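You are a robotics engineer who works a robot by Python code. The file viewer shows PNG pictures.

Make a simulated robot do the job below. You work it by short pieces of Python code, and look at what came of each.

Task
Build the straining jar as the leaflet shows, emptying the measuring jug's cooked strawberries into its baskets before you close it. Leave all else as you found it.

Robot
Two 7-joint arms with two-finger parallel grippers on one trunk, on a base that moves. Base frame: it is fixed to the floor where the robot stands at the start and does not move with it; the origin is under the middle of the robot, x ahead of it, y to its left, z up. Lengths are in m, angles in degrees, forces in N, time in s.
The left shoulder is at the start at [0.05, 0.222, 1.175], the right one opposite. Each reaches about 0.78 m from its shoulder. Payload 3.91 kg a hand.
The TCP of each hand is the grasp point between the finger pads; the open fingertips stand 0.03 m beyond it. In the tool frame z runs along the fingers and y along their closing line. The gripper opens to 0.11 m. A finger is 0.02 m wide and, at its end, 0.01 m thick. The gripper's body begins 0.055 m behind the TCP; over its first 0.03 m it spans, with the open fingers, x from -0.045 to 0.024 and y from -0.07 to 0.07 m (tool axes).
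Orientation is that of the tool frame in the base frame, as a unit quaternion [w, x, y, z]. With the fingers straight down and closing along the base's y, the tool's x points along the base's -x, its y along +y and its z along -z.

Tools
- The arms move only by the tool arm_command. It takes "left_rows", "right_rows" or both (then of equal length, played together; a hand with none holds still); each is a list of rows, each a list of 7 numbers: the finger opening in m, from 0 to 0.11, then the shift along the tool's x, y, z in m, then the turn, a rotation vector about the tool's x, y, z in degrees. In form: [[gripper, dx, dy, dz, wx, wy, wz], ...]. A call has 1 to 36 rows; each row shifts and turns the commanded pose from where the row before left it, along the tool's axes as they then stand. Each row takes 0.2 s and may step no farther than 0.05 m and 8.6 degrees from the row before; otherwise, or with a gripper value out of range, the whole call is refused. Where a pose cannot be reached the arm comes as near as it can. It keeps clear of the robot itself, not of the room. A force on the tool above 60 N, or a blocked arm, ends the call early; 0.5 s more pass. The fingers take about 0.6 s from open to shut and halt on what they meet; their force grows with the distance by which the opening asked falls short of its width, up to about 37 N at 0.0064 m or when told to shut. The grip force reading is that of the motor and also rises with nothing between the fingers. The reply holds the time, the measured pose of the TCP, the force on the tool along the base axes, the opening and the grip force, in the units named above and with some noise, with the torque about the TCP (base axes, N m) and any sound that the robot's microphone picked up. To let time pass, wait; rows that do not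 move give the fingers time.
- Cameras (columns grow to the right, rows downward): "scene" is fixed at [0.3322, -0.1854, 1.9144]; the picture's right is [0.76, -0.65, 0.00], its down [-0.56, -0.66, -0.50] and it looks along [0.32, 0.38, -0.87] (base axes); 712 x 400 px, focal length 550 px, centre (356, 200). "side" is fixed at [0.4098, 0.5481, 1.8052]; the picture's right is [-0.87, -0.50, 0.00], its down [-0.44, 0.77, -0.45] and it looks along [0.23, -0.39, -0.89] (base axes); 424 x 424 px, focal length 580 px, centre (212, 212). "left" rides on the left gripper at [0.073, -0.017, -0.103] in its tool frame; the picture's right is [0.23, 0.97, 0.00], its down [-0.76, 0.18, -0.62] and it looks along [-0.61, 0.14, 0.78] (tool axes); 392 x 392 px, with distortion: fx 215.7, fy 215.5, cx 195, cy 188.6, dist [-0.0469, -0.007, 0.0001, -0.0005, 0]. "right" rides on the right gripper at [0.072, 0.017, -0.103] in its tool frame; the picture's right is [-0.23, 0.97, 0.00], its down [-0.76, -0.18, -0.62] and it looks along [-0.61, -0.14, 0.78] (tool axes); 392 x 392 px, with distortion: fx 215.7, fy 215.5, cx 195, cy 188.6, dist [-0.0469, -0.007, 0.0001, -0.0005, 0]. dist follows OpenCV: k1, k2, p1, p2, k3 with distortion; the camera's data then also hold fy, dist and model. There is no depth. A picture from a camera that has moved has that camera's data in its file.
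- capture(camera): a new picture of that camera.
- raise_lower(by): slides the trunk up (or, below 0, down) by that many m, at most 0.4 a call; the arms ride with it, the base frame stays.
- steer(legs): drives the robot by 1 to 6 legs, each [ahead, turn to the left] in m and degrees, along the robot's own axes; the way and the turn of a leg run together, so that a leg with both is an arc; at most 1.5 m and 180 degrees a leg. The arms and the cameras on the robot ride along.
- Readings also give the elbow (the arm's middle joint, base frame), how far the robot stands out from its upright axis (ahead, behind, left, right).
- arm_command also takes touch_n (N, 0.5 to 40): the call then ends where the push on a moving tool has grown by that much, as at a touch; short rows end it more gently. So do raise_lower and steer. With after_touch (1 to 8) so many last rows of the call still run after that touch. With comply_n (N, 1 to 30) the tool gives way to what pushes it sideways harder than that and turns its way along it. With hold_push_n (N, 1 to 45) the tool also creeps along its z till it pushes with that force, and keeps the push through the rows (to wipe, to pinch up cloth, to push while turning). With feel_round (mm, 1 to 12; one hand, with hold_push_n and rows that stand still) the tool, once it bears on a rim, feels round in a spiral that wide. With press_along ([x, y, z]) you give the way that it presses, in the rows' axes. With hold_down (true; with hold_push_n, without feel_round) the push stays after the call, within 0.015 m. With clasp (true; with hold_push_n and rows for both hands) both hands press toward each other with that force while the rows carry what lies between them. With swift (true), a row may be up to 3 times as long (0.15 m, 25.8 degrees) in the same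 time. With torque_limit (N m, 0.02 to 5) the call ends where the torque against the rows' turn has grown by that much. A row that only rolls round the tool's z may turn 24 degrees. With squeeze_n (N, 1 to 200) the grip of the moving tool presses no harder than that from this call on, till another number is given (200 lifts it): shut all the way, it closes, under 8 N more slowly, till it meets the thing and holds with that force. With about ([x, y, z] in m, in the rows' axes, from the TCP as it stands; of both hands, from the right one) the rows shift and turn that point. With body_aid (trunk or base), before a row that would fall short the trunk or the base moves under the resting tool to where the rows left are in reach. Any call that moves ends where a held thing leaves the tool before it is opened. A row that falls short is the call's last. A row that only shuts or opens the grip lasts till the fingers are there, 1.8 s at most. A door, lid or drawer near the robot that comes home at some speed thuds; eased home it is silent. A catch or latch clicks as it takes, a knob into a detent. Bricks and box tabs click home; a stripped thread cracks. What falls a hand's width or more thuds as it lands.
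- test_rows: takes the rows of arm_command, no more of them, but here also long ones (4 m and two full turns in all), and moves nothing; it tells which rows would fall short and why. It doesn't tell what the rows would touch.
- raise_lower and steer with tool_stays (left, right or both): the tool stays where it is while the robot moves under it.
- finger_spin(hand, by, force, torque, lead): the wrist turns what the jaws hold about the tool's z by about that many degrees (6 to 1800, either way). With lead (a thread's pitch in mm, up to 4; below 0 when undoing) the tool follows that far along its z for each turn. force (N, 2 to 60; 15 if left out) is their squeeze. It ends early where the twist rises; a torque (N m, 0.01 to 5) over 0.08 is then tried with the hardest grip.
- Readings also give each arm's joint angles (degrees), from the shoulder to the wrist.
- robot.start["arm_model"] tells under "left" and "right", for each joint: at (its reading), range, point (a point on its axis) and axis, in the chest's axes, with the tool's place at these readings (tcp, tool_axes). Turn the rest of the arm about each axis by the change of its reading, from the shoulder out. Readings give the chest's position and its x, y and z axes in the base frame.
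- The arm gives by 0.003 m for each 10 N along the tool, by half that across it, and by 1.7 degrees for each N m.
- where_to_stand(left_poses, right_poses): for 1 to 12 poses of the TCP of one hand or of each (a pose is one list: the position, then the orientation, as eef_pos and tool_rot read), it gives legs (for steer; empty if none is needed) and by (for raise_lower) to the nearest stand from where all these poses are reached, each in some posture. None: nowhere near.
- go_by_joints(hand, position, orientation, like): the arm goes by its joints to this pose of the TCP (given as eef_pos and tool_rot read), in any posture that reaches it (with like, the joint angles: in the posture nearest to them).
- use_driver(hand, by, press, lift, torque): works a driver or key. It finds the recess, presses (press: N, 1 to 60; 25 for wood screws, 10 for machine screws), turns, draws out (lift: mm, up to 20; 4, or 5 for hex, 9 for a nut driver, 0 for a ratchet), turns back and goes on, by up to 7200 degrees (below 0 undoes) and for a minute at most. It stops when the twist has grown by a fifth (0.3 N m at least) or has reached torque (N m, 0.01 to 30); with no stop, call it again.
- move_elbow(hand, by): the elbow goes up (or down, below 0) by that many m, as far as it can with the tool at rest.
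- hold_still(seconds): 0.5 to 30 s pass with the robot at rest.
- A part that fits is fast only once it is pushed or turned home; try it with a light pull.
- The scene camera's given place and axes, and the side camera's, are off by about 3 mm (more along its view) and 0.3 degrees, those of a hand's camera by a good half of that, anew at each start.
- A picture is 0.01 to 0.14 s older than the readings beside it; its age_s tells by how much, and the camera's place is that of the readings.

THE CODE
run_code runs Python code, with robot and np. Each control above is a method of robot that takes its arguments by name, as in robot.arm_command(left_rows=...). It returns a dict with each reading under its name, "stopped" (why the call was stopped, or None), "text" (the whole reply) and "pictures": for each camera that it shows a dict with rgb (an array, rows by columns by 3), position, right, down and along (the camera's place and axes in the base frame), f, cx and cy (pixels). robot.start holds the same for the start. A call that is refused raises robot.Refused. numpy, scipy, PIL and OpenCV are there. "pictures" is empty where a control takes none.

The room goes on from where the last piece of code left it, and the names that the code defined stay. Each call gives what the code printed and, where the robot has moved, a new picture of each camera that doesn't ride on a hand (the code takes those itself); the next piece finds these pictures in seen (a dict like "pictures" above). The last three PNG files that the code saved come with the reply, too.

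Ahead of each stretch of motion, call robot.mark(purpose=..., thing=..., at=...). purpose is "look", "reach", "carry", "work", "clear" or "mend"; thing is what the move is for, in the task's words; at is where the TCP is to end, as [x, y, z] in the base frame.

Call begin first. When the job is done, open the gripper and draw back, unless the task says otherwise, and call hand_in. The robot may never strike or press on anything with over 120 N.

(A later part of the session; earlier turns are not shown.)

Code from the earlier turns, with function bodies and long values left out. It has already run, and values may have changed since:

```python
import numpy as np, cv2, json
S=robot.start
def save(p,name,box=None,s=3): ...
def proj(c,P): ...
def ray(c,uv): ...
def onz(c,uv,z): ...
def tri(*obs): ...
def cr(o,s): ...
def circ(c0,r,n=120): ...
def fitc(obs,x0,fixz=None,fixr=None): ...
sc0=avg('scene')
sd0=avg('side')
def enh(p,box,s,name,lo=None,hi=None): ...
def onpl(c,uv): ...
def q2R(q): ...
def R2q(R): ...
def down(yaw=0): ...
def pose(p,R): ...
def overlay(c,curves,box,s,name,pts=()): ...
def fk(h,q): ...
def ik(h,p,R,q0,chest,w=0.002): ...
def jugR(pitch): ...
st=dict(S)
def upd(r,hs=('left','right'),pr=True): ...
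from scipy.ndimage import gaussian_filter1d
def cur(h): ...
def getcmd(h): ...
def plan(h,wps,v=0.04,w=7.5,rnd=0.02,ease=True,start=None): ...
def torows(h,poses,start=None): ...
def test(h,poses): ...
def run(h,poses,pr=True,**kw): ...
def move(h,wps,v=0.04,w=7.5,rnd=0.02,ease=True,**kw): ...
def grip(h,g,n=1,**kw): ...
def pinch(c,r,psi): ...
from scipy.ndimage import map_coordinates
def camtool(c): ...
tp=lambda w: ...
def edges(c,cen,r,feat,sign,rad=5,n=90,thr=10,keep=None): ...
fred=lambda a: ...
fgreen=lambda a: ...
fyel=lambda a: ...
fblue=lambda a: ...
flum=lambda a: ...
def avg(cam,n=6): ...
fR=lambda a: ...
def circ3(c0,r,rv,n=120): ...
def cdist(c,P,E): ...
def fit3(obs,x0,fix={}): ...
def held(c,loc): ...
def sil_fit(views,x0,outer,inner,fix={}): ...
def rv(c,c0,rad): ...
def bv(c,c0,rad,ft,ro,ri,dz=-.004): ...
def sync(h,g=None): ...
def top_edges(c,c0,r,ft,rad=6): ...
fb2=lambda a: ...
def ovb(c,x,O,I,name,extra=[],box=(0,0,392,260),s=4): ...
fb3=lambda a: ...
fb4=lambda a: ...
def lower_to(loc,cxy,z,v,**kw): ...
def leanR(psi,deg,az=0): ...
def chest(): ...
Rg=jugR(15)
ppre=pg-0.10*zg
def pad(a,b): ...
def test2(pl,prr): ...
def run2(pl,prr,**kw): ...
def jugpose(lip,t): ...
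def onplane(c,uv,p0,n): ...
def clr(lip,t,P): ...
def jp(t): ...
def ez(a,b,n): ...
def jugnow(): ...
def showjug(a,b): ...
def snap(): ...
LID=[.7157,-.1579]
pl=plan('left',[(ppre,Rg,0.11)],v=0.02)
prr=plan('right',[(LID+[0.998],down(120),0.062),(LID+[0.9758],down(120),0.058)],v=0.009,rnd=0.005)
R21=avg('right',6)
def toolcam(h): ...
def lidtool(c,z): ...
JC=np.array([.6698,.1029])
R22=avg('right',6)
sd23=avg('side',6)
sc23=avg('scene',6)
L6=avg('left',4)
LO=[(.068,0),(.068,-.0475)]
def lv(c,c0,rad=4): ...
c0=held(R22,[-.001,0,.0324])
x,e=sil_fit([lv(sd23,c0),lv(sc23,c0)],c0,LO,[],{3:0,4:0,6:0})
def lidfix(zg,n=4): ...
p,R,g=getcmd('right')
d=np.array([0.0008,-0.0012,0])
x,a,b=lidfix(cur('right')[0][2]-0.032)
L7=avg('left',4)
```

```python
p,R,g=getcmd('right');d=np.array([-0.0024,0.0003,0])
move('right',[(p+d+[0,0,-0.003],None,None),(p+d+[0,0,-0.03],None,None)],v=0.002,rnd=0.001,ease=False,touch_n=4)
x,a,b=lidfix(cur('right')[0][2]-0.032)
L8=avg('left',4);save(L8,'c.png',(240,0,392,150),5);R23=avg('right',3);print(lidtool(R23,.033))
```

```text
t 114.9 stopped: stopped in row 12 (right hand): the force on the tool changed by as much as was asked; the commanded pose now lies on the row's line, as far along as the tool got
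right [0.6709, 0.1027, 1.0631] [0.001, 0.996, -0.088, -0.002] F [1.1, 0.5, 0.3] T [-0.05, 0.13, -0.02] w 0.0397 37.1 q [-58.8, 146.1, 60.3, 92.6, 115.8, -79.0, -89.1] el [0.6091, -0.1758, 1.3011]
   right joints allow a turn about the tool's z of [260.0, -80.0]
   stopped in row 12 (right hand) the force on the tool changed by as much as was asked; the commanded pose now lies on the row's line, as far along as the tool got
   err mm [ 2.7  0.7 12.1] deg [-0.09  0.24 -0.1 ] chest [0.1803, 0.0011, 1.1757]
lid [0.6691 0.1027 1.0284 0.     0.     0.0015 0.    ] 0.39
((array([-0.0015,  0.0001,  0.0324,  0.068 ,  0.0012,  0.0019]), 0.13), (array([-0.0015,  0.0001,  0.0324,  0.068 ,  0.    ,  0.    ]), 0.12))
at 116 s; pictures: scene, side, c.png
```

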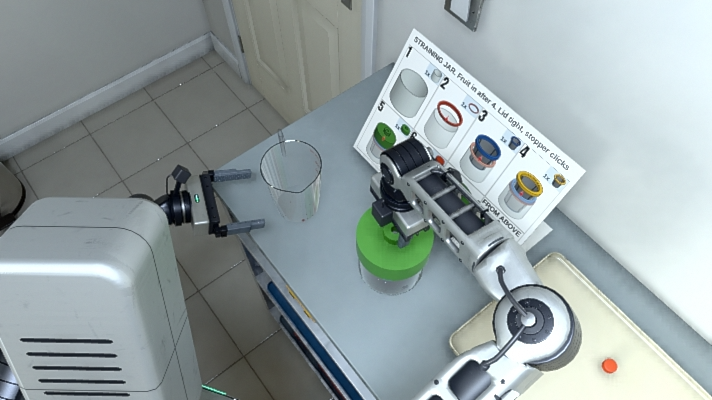

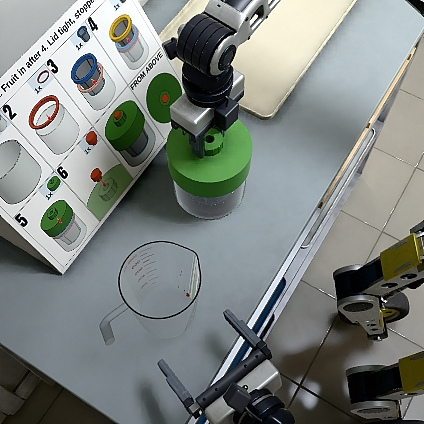

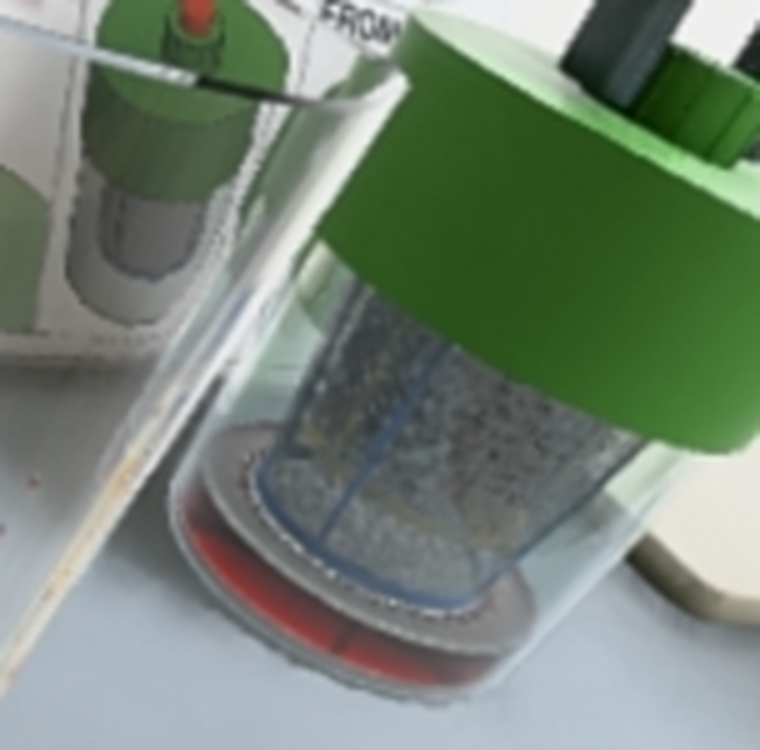

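```python
robot.mark(purpose='work',thing='screw the green lid tight',at=[.6705,.1028,1.055])
def turn(deg,step=12,g=0.02,**kw):
    n=int(np.ceil(abs(deg)/step));r=robot.arm_command(right_rows=[[g,0,0,0,0,0,deg/n]]*n,**kw);upd(r,('right',));sync('right',g);return r
r=turn(120,hold_push_n=8,torque_limit=0.5,about=[-0.0012,0,0])
x,a,b=lidfix(cur('right')[0][2]-0.032)
L9=avg('left',4);save(np.concatenate([L8['rgb'][:150,240:],L9['rgb'][:150,240:]],1),'c.png',None,5)
```

```text
t 118.8 stopped: None
right [0.6677, 0.1013, 1.0621] [0.001, -0.425, 0.905, 0.003] F [1.1, -1.8, 5.6] T [-0.01, 0.1, 0.09] w 0.0397 37.0 q [-55.2, 147.6, 55.1, 93.9, 118.8, -75.2, 29.8] el [0.6007, -0.1753, 1.3154]
   right joints allow a turn about the tool's z of [140.0, -200.0]
lid [0.6683 0.1024 1.027  0.     0.     0.0015 0.    ] 0.41
at 119 s; pictures: scene, side, c.png
```

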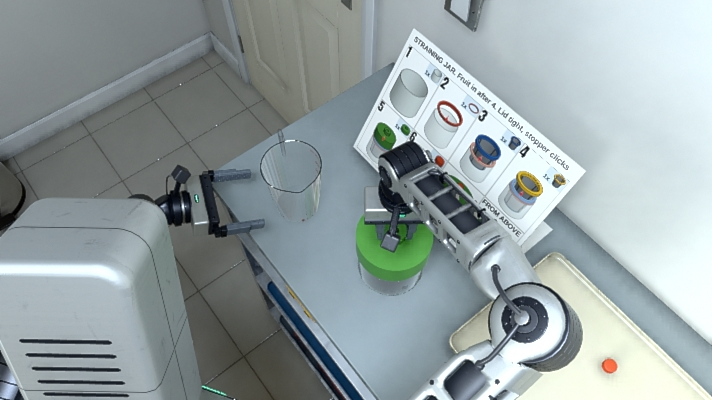

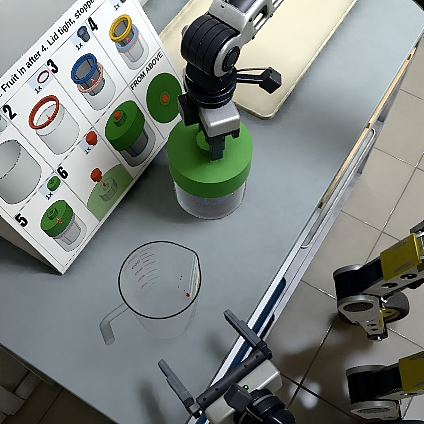

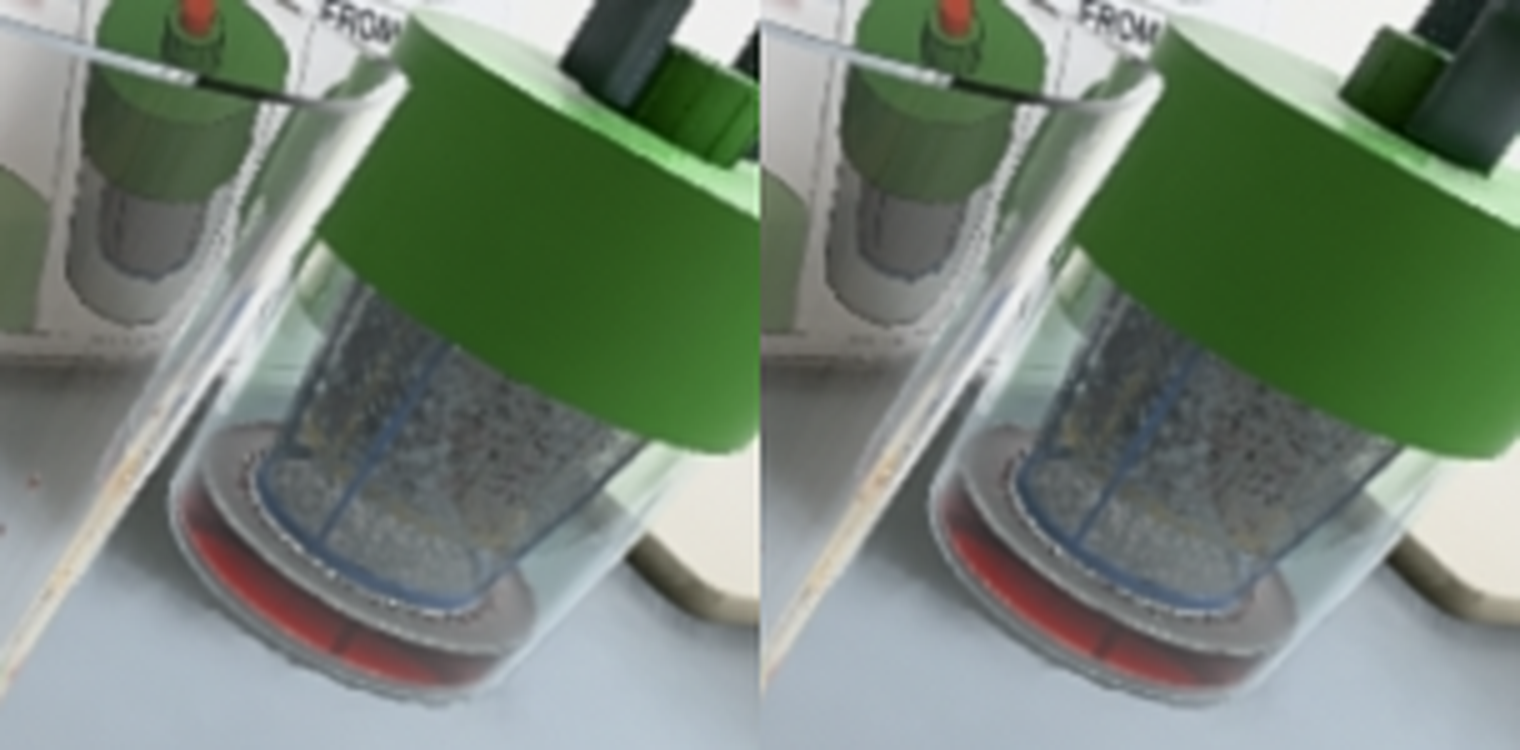

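```python
r=turn(130,step=15,hold_push_n=8,torque_limit=0.5,about=[-0.0008,0,0])
x,a,b=lidfix(cur('right')[0][2]-0.033)
L10=avg('left',4);save(np.concatenate([L8['rgb'][:150,240:],L10['rgb'][:150,240:]],1),'c.png',None,5)
```

```text
t 121.4 stopped: None
right [0.6681, 0.1035, 1.0604] [0.001, 0.642, 0.767, 0.0] F [2.3, 0.3, 7.7] T [-0.09, 0.09, 0.08] w 0.0397 36.7 q [-56.1, 147.9, 56.0, 93.3, 118.1, -75.9, 160.2] el [0.602, -0.1702, 1.3125]
   right joints allow a turn about the tool's z of [10.0, -330.0]
lid [0.6679 0.1023 1.0239 0.     0.     0.0009 0.    ] 0.35
at 122 s; pictures: scene, side, c.png
```

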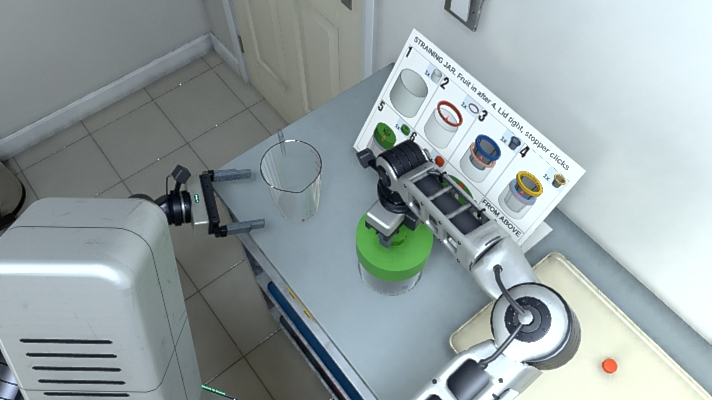

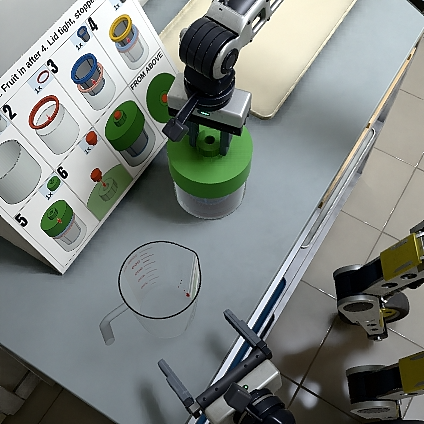

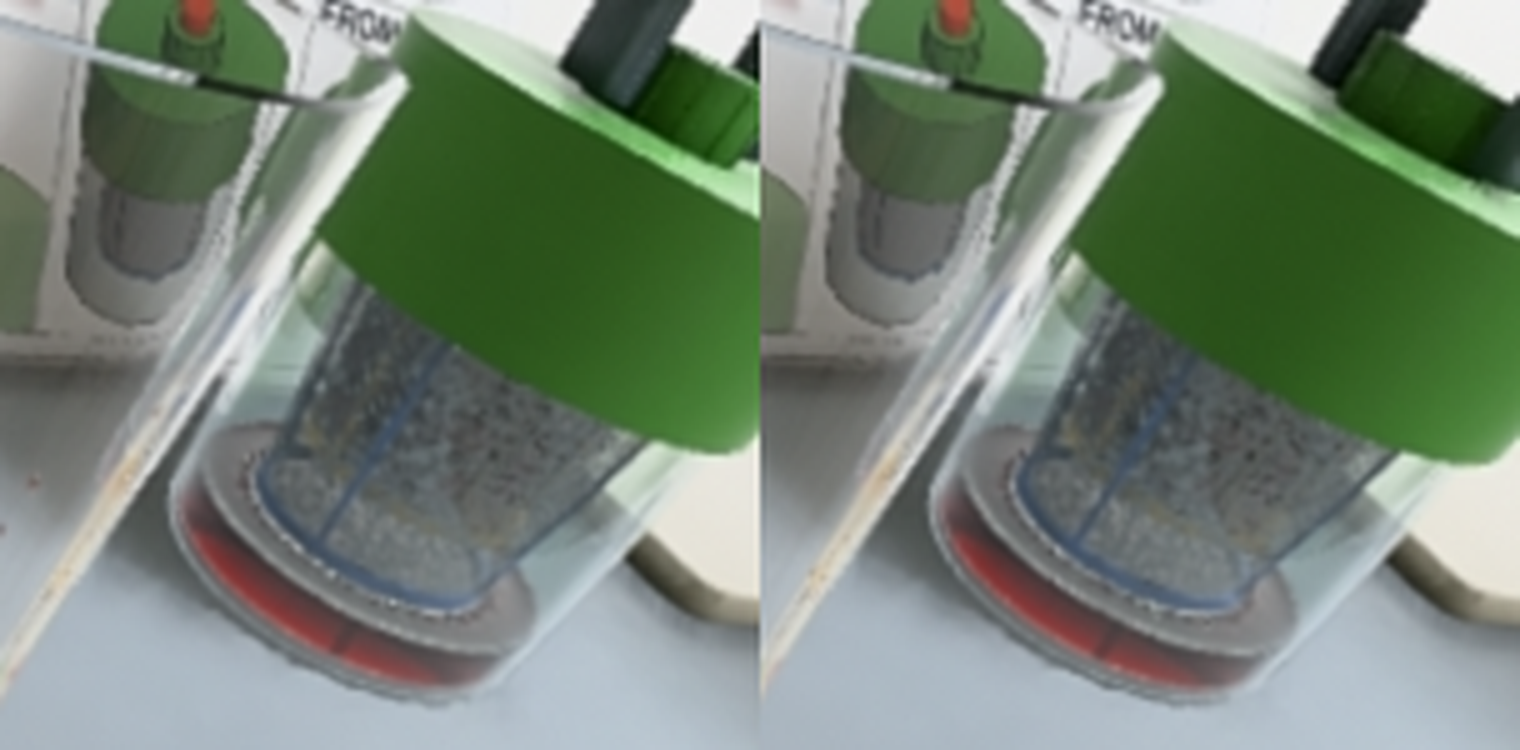

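```python
def rewind(deg,cxy,lift=0.001):
    p,R=cur('right');d=R.inv().apply(np.r_[np.array(cxy)-p[:2],lift]);n=int(np.ceil(deg/23.5))
    rows=[[0.055,0,0,float(d[2]),0,0,0],[0.055,float(d[0]),float(d[1]),0,0,0,0],[0.055,0,0,0,0,0,0]]+[[0.055,0,0,0,0,0,-deg/n]]*n
    upd(robot.arm_command(right_rows=rows),('right',));sync('right',0.055)
rewind(300,[.6688,.103])
R24=avg('right',3);print(lidtool(R24,.033));save(R24,'a.png',(0,0,392,260),2.5)
```

```text
t 125.7 stopped: None
right [0.6689, 0.1031, 1.0599] [0.001, 0.939, 0.344, -0.001] F [-1.5, 0.5, 4.6] T [0.03, 0.01, -0.11] w 0.0548 0.1 q [-62.4, 144.8, 65.2, 93.2, 112.1, -81.4, -137.3] el [0.6156, -0.1782, 1.2867]
   right joints allow a turn about the tool's z of [310.0, -30.0]
((array([-0.0005,  0.0009,  0.0306,  0.068 , -0.0015, -0.0116]), 0.09), (array([-0.0005,  0.0009,  0.0306,  0.068 ,  0.    ,  0.    ]), 0.12))
at 126 s; pictures: scene, side, a.png
```

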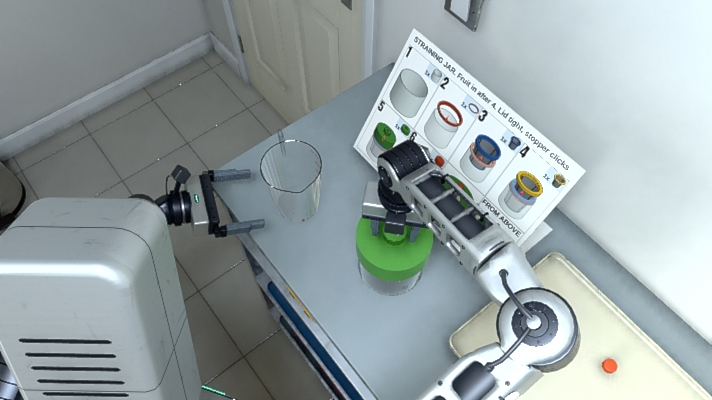

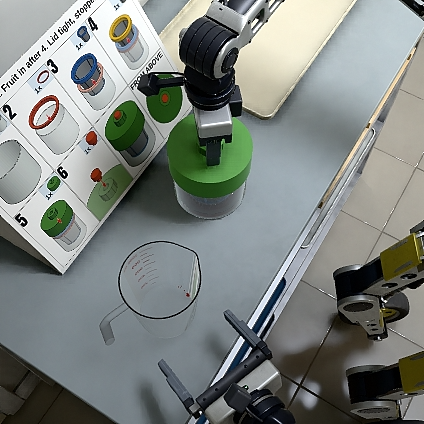

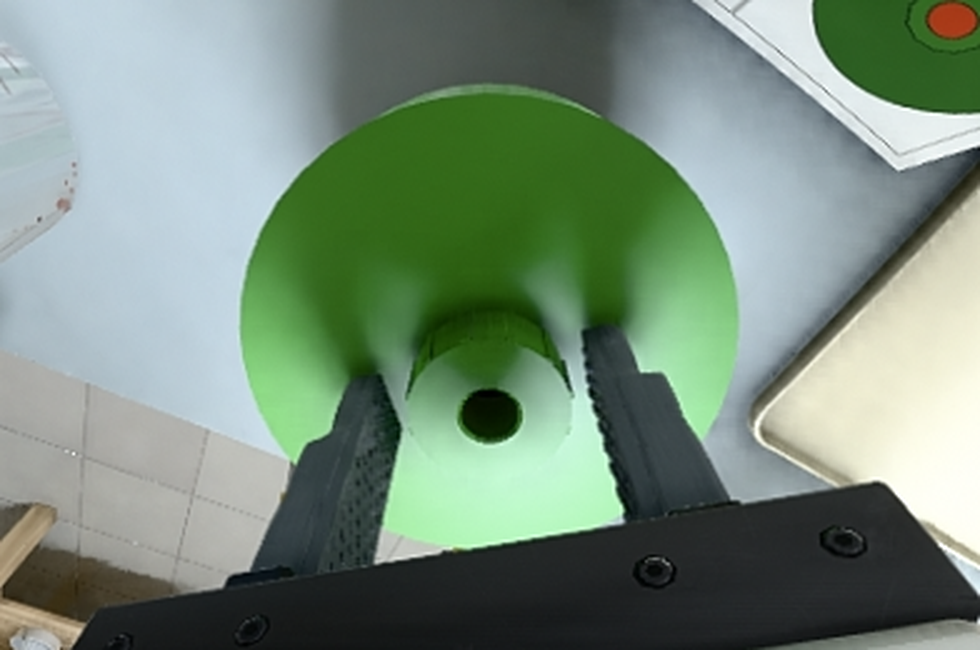

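```python
x,a,b=lidfix(1.027)
L11=avg('left',4)
def lidedge(c):
    g=fgreen(c['rgb']);out=[]
    for u in(330,345,360):
        col=g[50:110,u-2:u+3].mean(1);d=-np.diff(col);k=d.argmax();w=np.clip(d[k-2:k+3],0,None);out.append(50+k+(w*np.arange(-2,3)).sum()/w.sum())
    return np.round(out,2)
for c in(L8,L9,L10,L11):print(lidedge(c))
save(np.concatenate([L10['rgb'][:150,240:],L11['rgb'][:150,240:]],1),'c.png',None,4)
```

```text
lid [0.6685 0.1023 1.0268 0.     0.     0.0015 0.    ] 0.38
[67.82 75.96 83.02]
[69.24 77.87 84.91]
[71.14 79.19 86.25]
[69.24 77.76 84.88]
at 126 s; pictures: c.png
```

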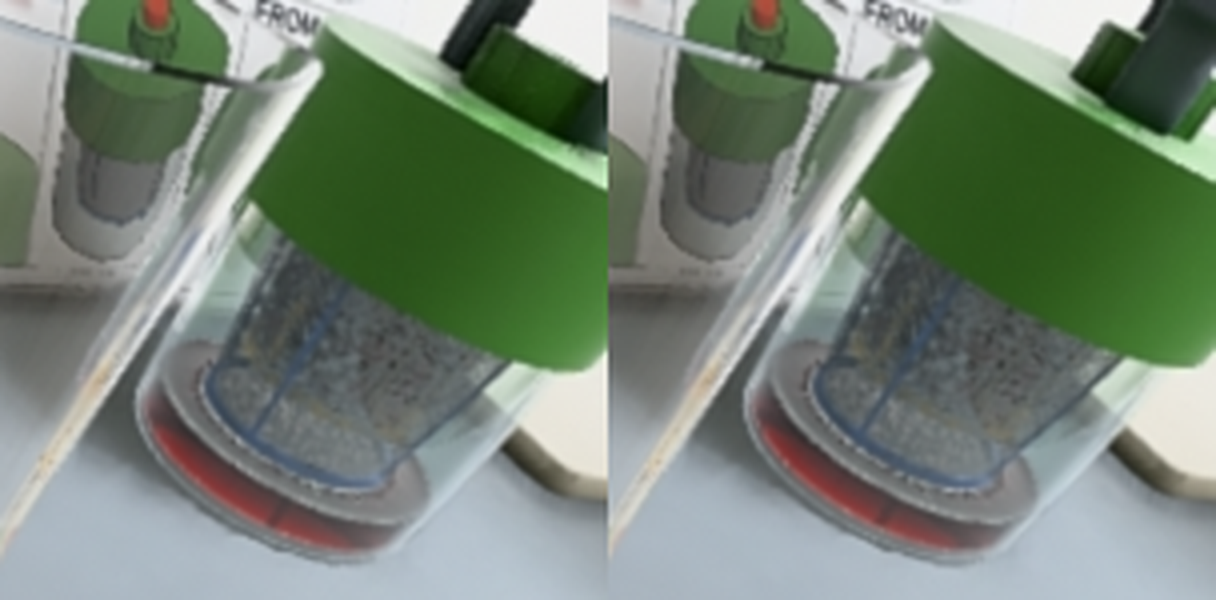

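```python
upd(robot.arm_command(right_rows=[[0.055,0,0.0005,-0.004,0,0,0],[0.02,0,0,0,0,0,0]]),('right',))
r=turn(300,step=15,hold_push_n=6,torque_limit=0.4)
L12=avg('left',4);print(lidedge(L12));save(np.concatenate([L10['rgb'][:150,240:],L12['rgb'][:150,240:]],1),'c.png',None,4)
R25=avg('right',3);print(lidtool(R25,.033))
```

```text
t 126.8 stopped: None
right [0.6695, 0.1035, 1.0611] [0.0, 0.939, 0.345, -0.002] F [-1.3, 0.6, -3.5] T [0.0, -0.02, -0.01] w 0.0407 37.3 q [-62.2, 144.7, 65.2, 93.3, 112.2, -81.6, -137.4] el [0.6164, -0.1839, 1.287]
   right joints allow a turn about the tool's z of [310.0, -30.0]
t 131.4 stopped: None
right [0.6692, 0.1021, 1.0572] [0.002, 0.644, 0.765, 0.0] F [0.8, -2.7, 4.8] T [-0.11, 0.09, 0.1] w 0.0407 37.0 q [-56.3, 147.9, 55.5, 93.3, 118.1, -75.4, 160.4] el [0.6007, -0.1723, 1.3106]
   right joints allow a turn about the tool's z of [10.0, -330.0]
[72.97 81.03 87.99]
((array([ 0.0001,  0.0008,  0.0317,  0.068 ,  0.0247, -0.0255]), 0.21), (array([0.0004, 0.0001, 0.0311, 0.068 , 0.    , 0.    ]), 0.28))
at 131 s; pictures: scene, side, c.png
```

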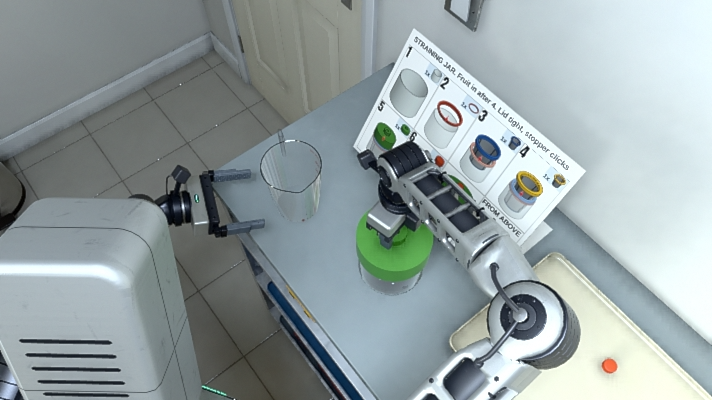

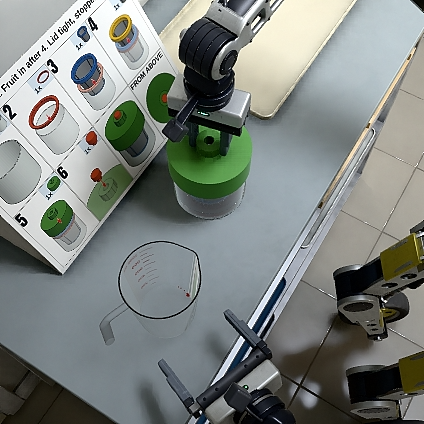

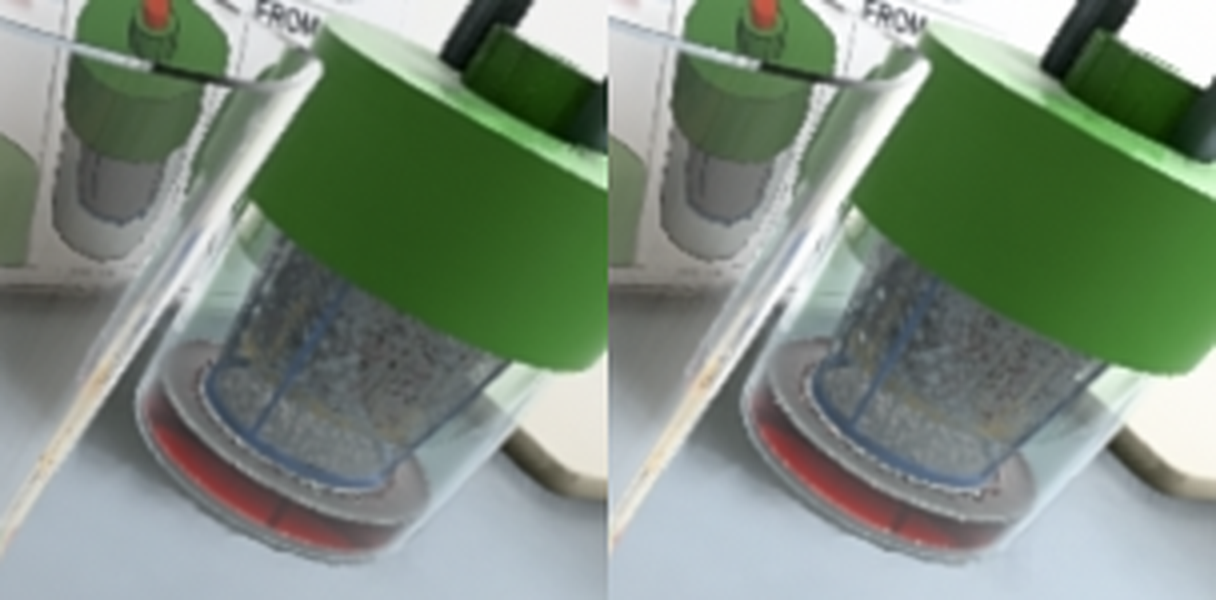

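```python
def rewind(deg,cxy,lift):
    p,R=cur('right');d=R.inv().apply(np.r_[np.array(cxy)-p[:2],0]);n=int(np.ceil(deg/23.5))
    rows=[[0.055,0,0,-0.0015,0,0,0],[0.055,0,0,0,0,0,0],[0.055,float(d[0]),float(d[1]),-(lift-0.0015),0,0,0]]+[[0.055,0,0,0,0,0,-deg/n]]*n
    upd(robot.arm_command(right_rows=rows),('right',));sync('right',0.055)
x,a,b=lidfix(1.024)
rewind(280,x[:2]+[0.0006,0.0003],0.0055)
R26=avg('right',3);lt=lidtool(R26,.034);print(lt);L13=avg('left',3);print(lidedge(L13))
```

```text
lid [0.6686 0.1024 1.0223 0.     0.     0.0009 0.    ] 0.41
t 135.5 stopped: None
right [0.6689, 0.1026, 1.0574] [0.0, 0.985, 0.175, 0.0] F [-0.2, -0.1, 0.0] T [-0.03, 0.01, -0.04] w 0.0556 0.1 q [-63.4, 144.5, 66.2, 93.4, 111.2, -81.7, -116.9] el [0.6156, -0.1792, 1.2844]
   right joints allow a turn about the tool's z of [290.0, -50.0]
((array([-0.0001,  0.0008,  0.0316,  0.068 , -0.001 , -0.0091]), 0.1), (array([-0.0001,  0.0009,  0.0316,  0.068 ,  0.    ,  0.    ]), 0.12))
[72.89 81.   87.95]
at 136 s; pictures: scene, side
```

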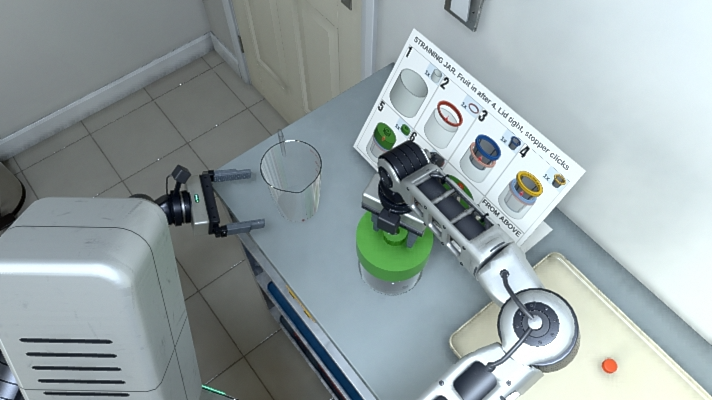

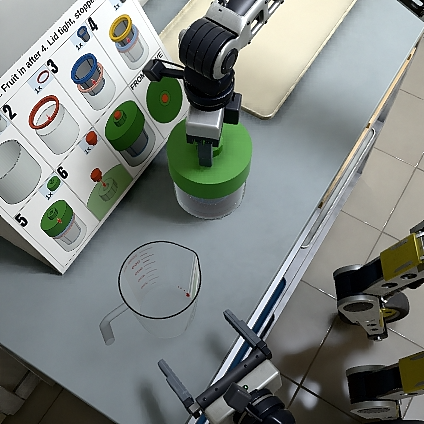

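```python
grip('right',0.02,pr=False)
r=turn(280,step=10,hold_push_n=20,torque_limit=0.4)
L14=avg('left',4);print(lidedge(L14));save(np.concatenate([L13['rgb'][:150,240:],L14['rgb'][:150,240:]],1),'c.png',None,5)
```

```text
t 139.2 stopped: stopped in row 13 (right hand): the torque grew by the amount asked; the commanded pose is now the measured one
right [0.6704, 0.1041, 1.0562] [-0.001, 0.709, -0.706, 0.0] F [0.6, 0.0, 2.4] T [0.09, 0.09, -0.09] w 0.0411 37.3 q [-57.2, 147.5, 56.6, 93.2, 117.3, -75.8, -9.7] el [0.6077, -0.1705, 1.3096]
   right joints allow a turn about the tool's z of [180.0, -160.0]
   stopped in row 13 (right hand) the torque grew by the amount asked; the commanded pose is now the measured one
[74.75 82.77 89.  ]
at 140 s; pictures: scene, side, c.png
```

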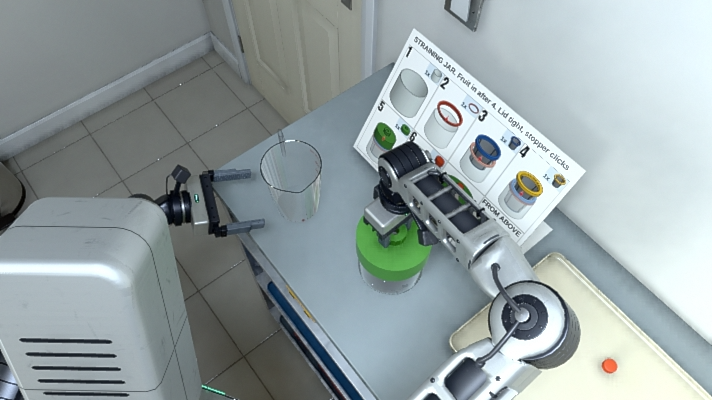

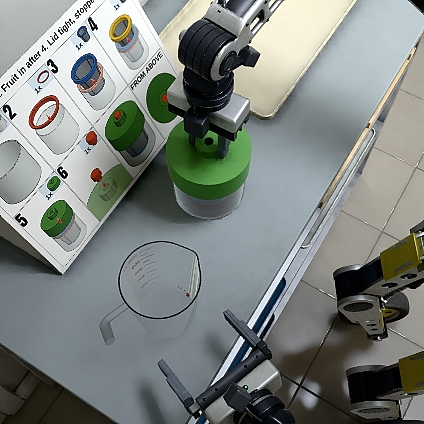

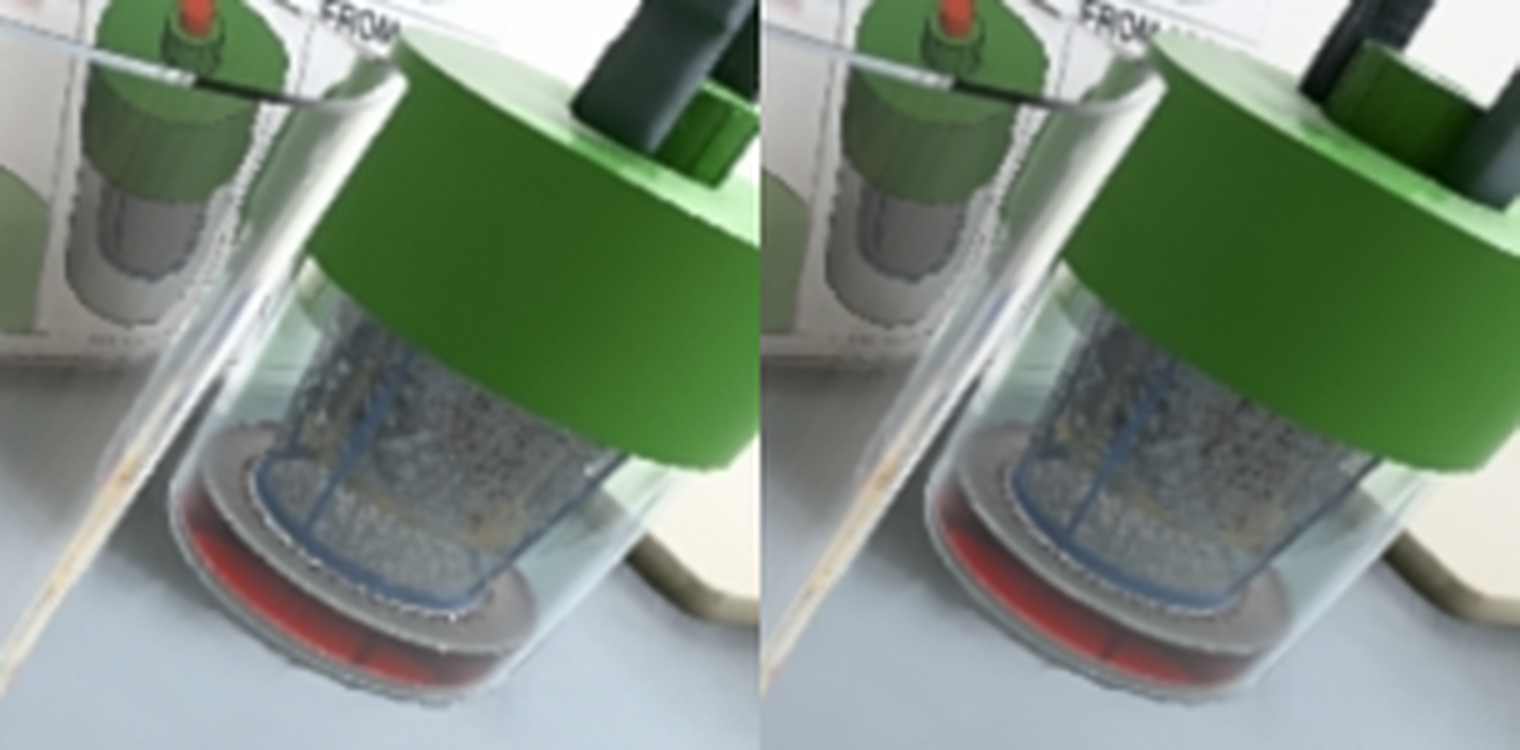

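```python
R0=cur('right')[1]
r=robot.arm_command(right_rows=[[0.02,0,0,0,0,0,0]]*3+[[0.02,0,0,0,0,0,2]]*18,hold_push_n=32,torque_limit=0.9);upd(r,('right',));sync('right',0.02)
print('turned',np.degrees((R0.inv()*cur('right')[1]).as_rotvec()).round(1))
L15=avg('left',4);print(lidedge(L15));save(np.concatenate([L14['rgb'][:150,240:],L15['rgb'][:150,240:]],1),'c.png',None,5)
b2=avg('scene',4);save(np.concatenate([b['rgb'][240:305,350:435],b2['rgb'][240:305,350:435]],1),'b.png',None,7)
```

```text
t 145.8 stopped: None
right [0.6682, 0.1053, 1.0556] [0.003, -0.468, 0.883, 0.002] F [1.7, -0.7, 31.5] T [-0.23, 0.19, 0.76] w 0.0411 37.6 q [-57.3, 147.9, 56.3, 93.0, 117.3, -75.2, 24.6] el [0.6041, -0.1678, 1.3089]
   right joints allow a turn about the tool's z of [140.0, -200.0]
turned [ 0.  -0.3 34.4]
[76.16 84.08 90.08]
at 147 s; pictures: scene, side, c.png, b.png
```

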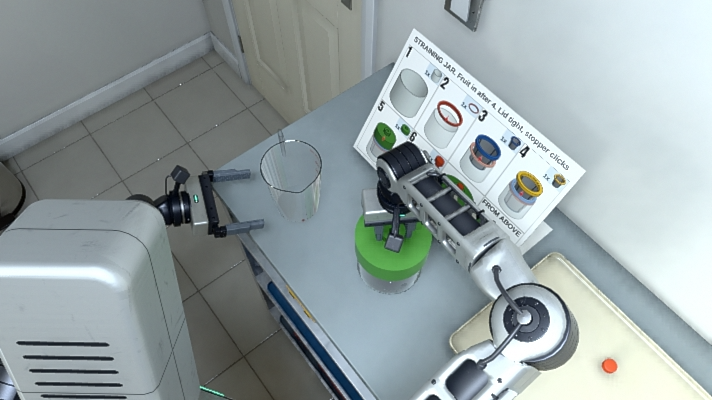

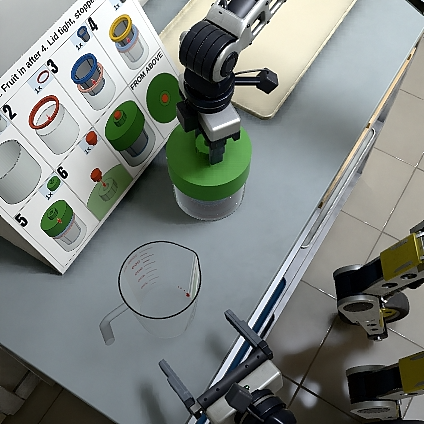

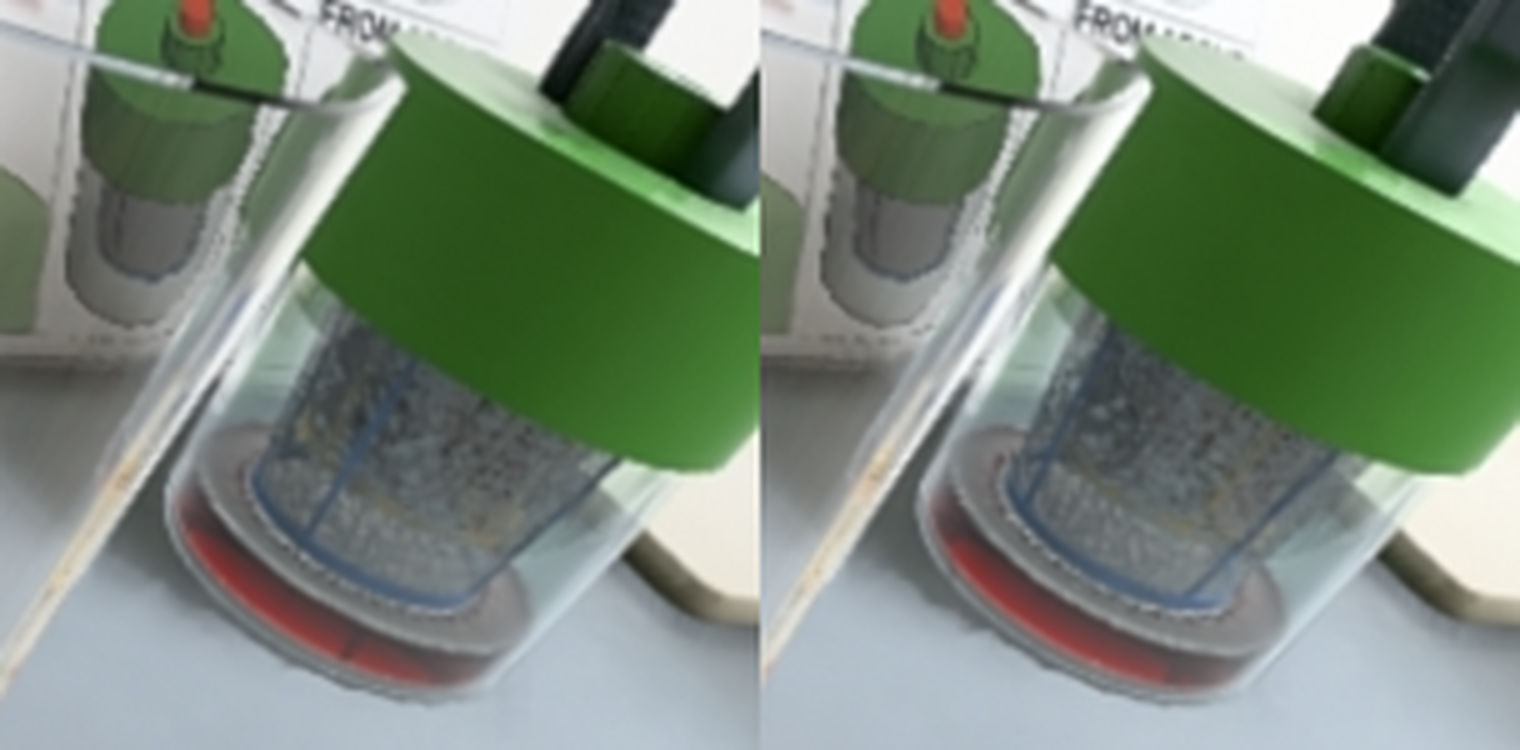

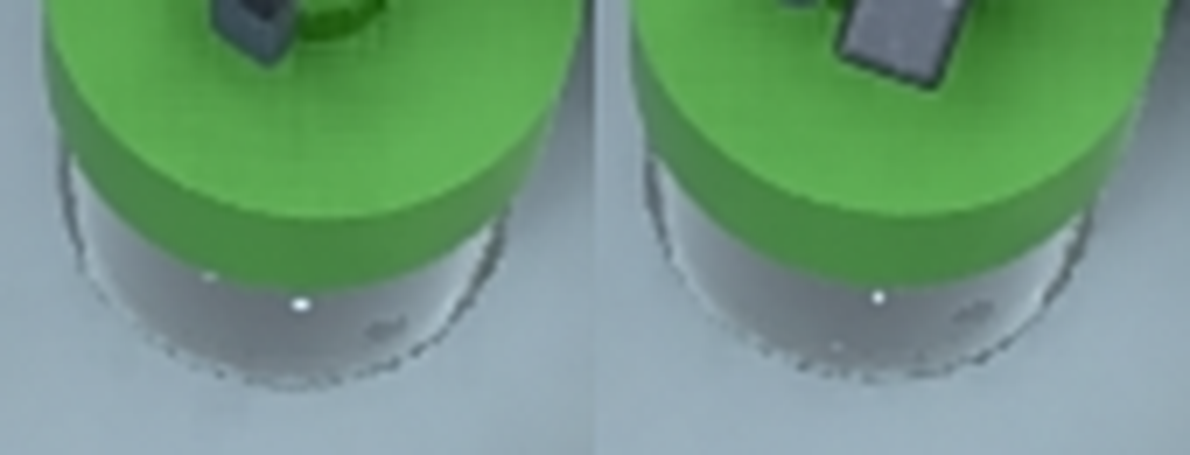

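```python
def ribang(c,uv,cen):
    d=ray(c,uv);o=c['position'];f=o[:2]-cen;a=d[:2]@d[:2];bq=f@d[:2];t=(-bq-np.sqrt(max(0,bq*bq-a*(f@f-.0395**2))))/a;P=o+t*d
    return round(np.degrees(np.arctan2(*(P[:2]-cen)[::-1])),1),round(P[2],4)
for nm,c,uvs in(('L10',L10,[(240+(1082-760)/5,543/5)]),('L14',L14,[(240+307/5,538/5),(240+466/5,597/5)]),('L15',L15,[(240+(1022-760)/5,512/5),(240+(1186-760)/5,600/5)])):
    print(nm,[onz(c,np.array(u),.911).round(4) for u in uvs])
box=(265,40,392,145)
def en(c,box):
    a=c['rgb'][box[1]:box[3],box[0]:box[2]];m=a.mean(-1,keepdims=True);return np.clip((m-70)*1.8+(a-m)*5,0,255)
save(np.concatenate([en(c,box) for c in(L10,L14,L15)],1),'a.png',None,4)
a2=avg('side',8);b2=avg('scene',8)
save(np.concatenate([en(c,(350,240,435,305)) for c in(b,b2)],1),'b.png',None,8)
save(np.concatenate([en(c,(160,170,255,230)) for c in(a,a2)],1),'c.png',None,8)
```

```text
L10 [array([0.6603, 0.1304, 0.911 ])]
L14 [array([0.663, 0.135, 0.911]), array([0.6347, 0.0867, 0.911 ])]
L15 [array([0.6765, 0.1412, 0.911 ]), array([0.6334, 0.1035, 0.911 ])]
at 147 s; pictures: a.png, b.png, c.png
```

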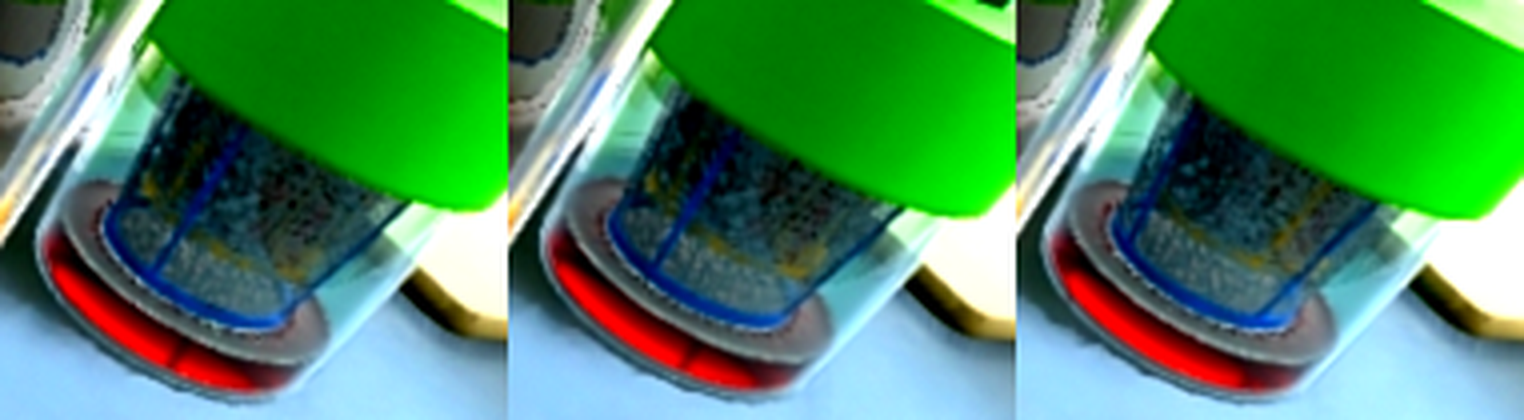

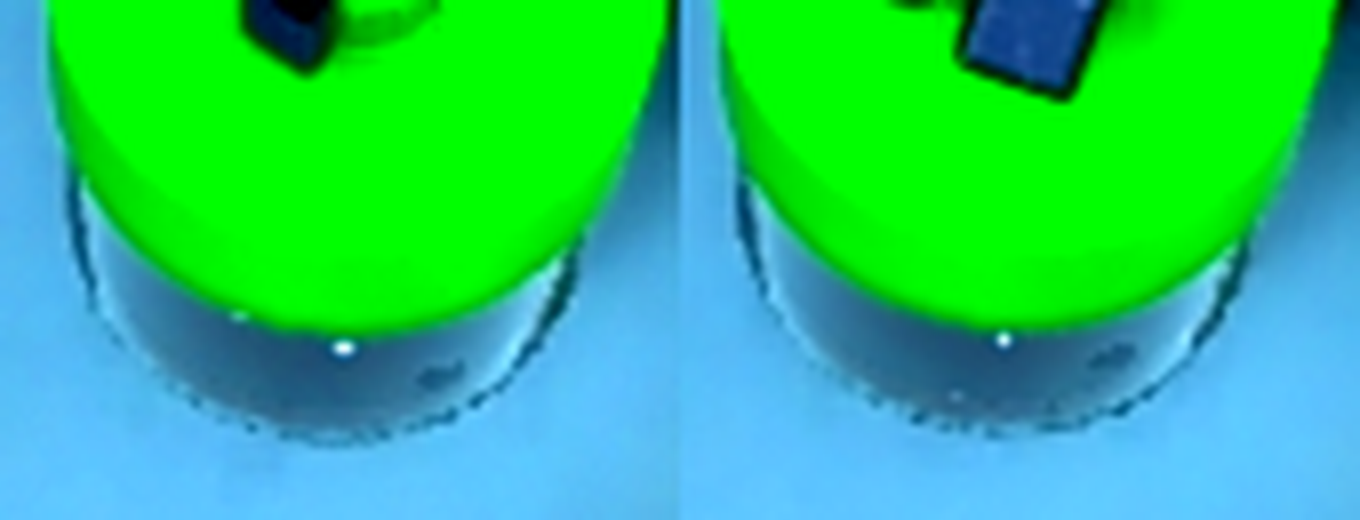

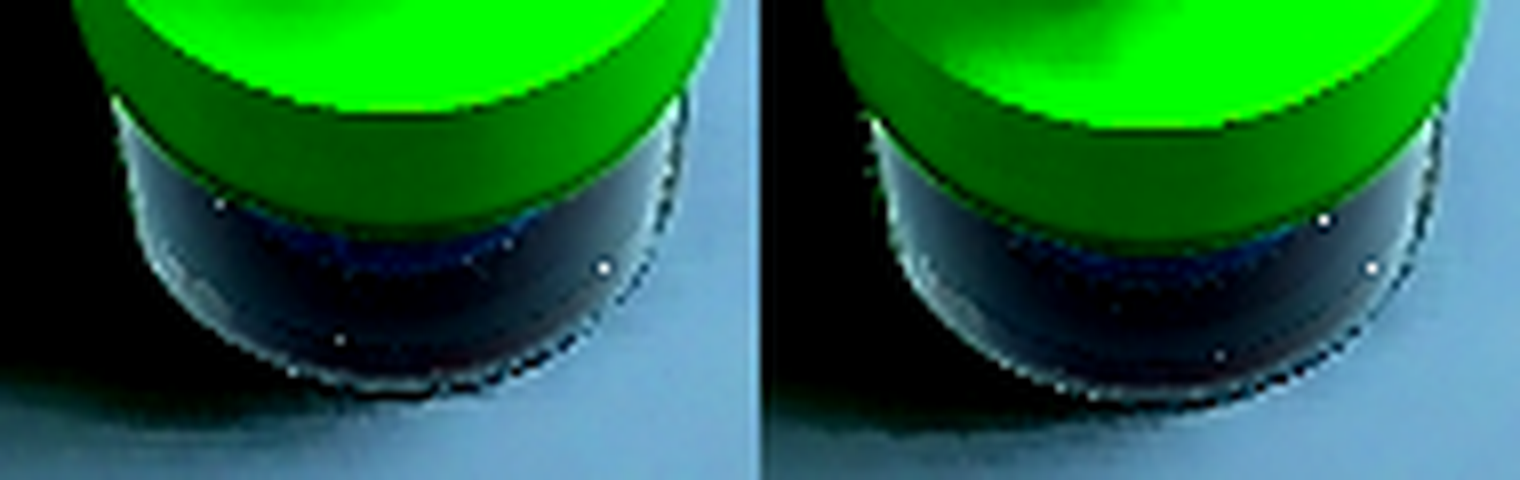

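```python
R27=avg('right',4)
def gry(c,box):
    a=c['rgb'][box[1]:box[3],box[0]:box[2],1];lo,hi=np.percentile(a,[2,90]);return np.clip((a-lo)/(hi-lo)*255,0,255)
save(np.concatenate([gry(c,(150,115,240,200)) for c in(R26,R27)],1),'a.png',None,8)
def unroll(c,cen):
    az=np.radians(np.arange(50,200,0.125));zz=np.linspace(.965,.903,250)
    A_,Z=np.meshgrid(az,zz);r=.039+(Z-.911)/.08*.0105
    U=proj(c,np.stack([cen[0]+r*np.cos(A_),cen[1]+r*np.sin(A_),Z],-1).reshape(-1,3))-0.5
    im=np.stack([map_coordinates(c['rgb'][...,k],[U[:,1],U[:,0]],order=3) for k in range(3)],-1).reshape(250,-1,3)
    m=im.mean(-1,keepdims=True);f=gaussian_filter1d(fblue(im)[40:170].mean(0),4)
    from scipy.signal import find_peaks
    print('blue',np.degrees(az[find_peaks(f,prominence=6)[0]]).round(1),'yellow',np.degrees(az[find_peaks(-gaussian_filter1d(fblue(im)[10:110].mean(0),8),prominence=5)[0]]).round(1))
    return np.clip((im-40)*2,0,255)
x,a,b=lidfix(1.022)
save(np.concatenate([unroll(L13,[.669,.1028]),unroll(L14,[.6698,.1038]),unroll(L15,[.668,.1055])],0),'b.png',None,1)
```

```text
lid [0.6683 0.1055 1.022  0.     0.     0.0014 0.    ] 0.41
blue [102.8] yellow [ 90.6 163.5]
blue [106.4] yellow [ 93.1 165.9]
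blue [ 80.4 171.6] yellow [147.5]
at 147 s; pictures: a.png, b.png
```

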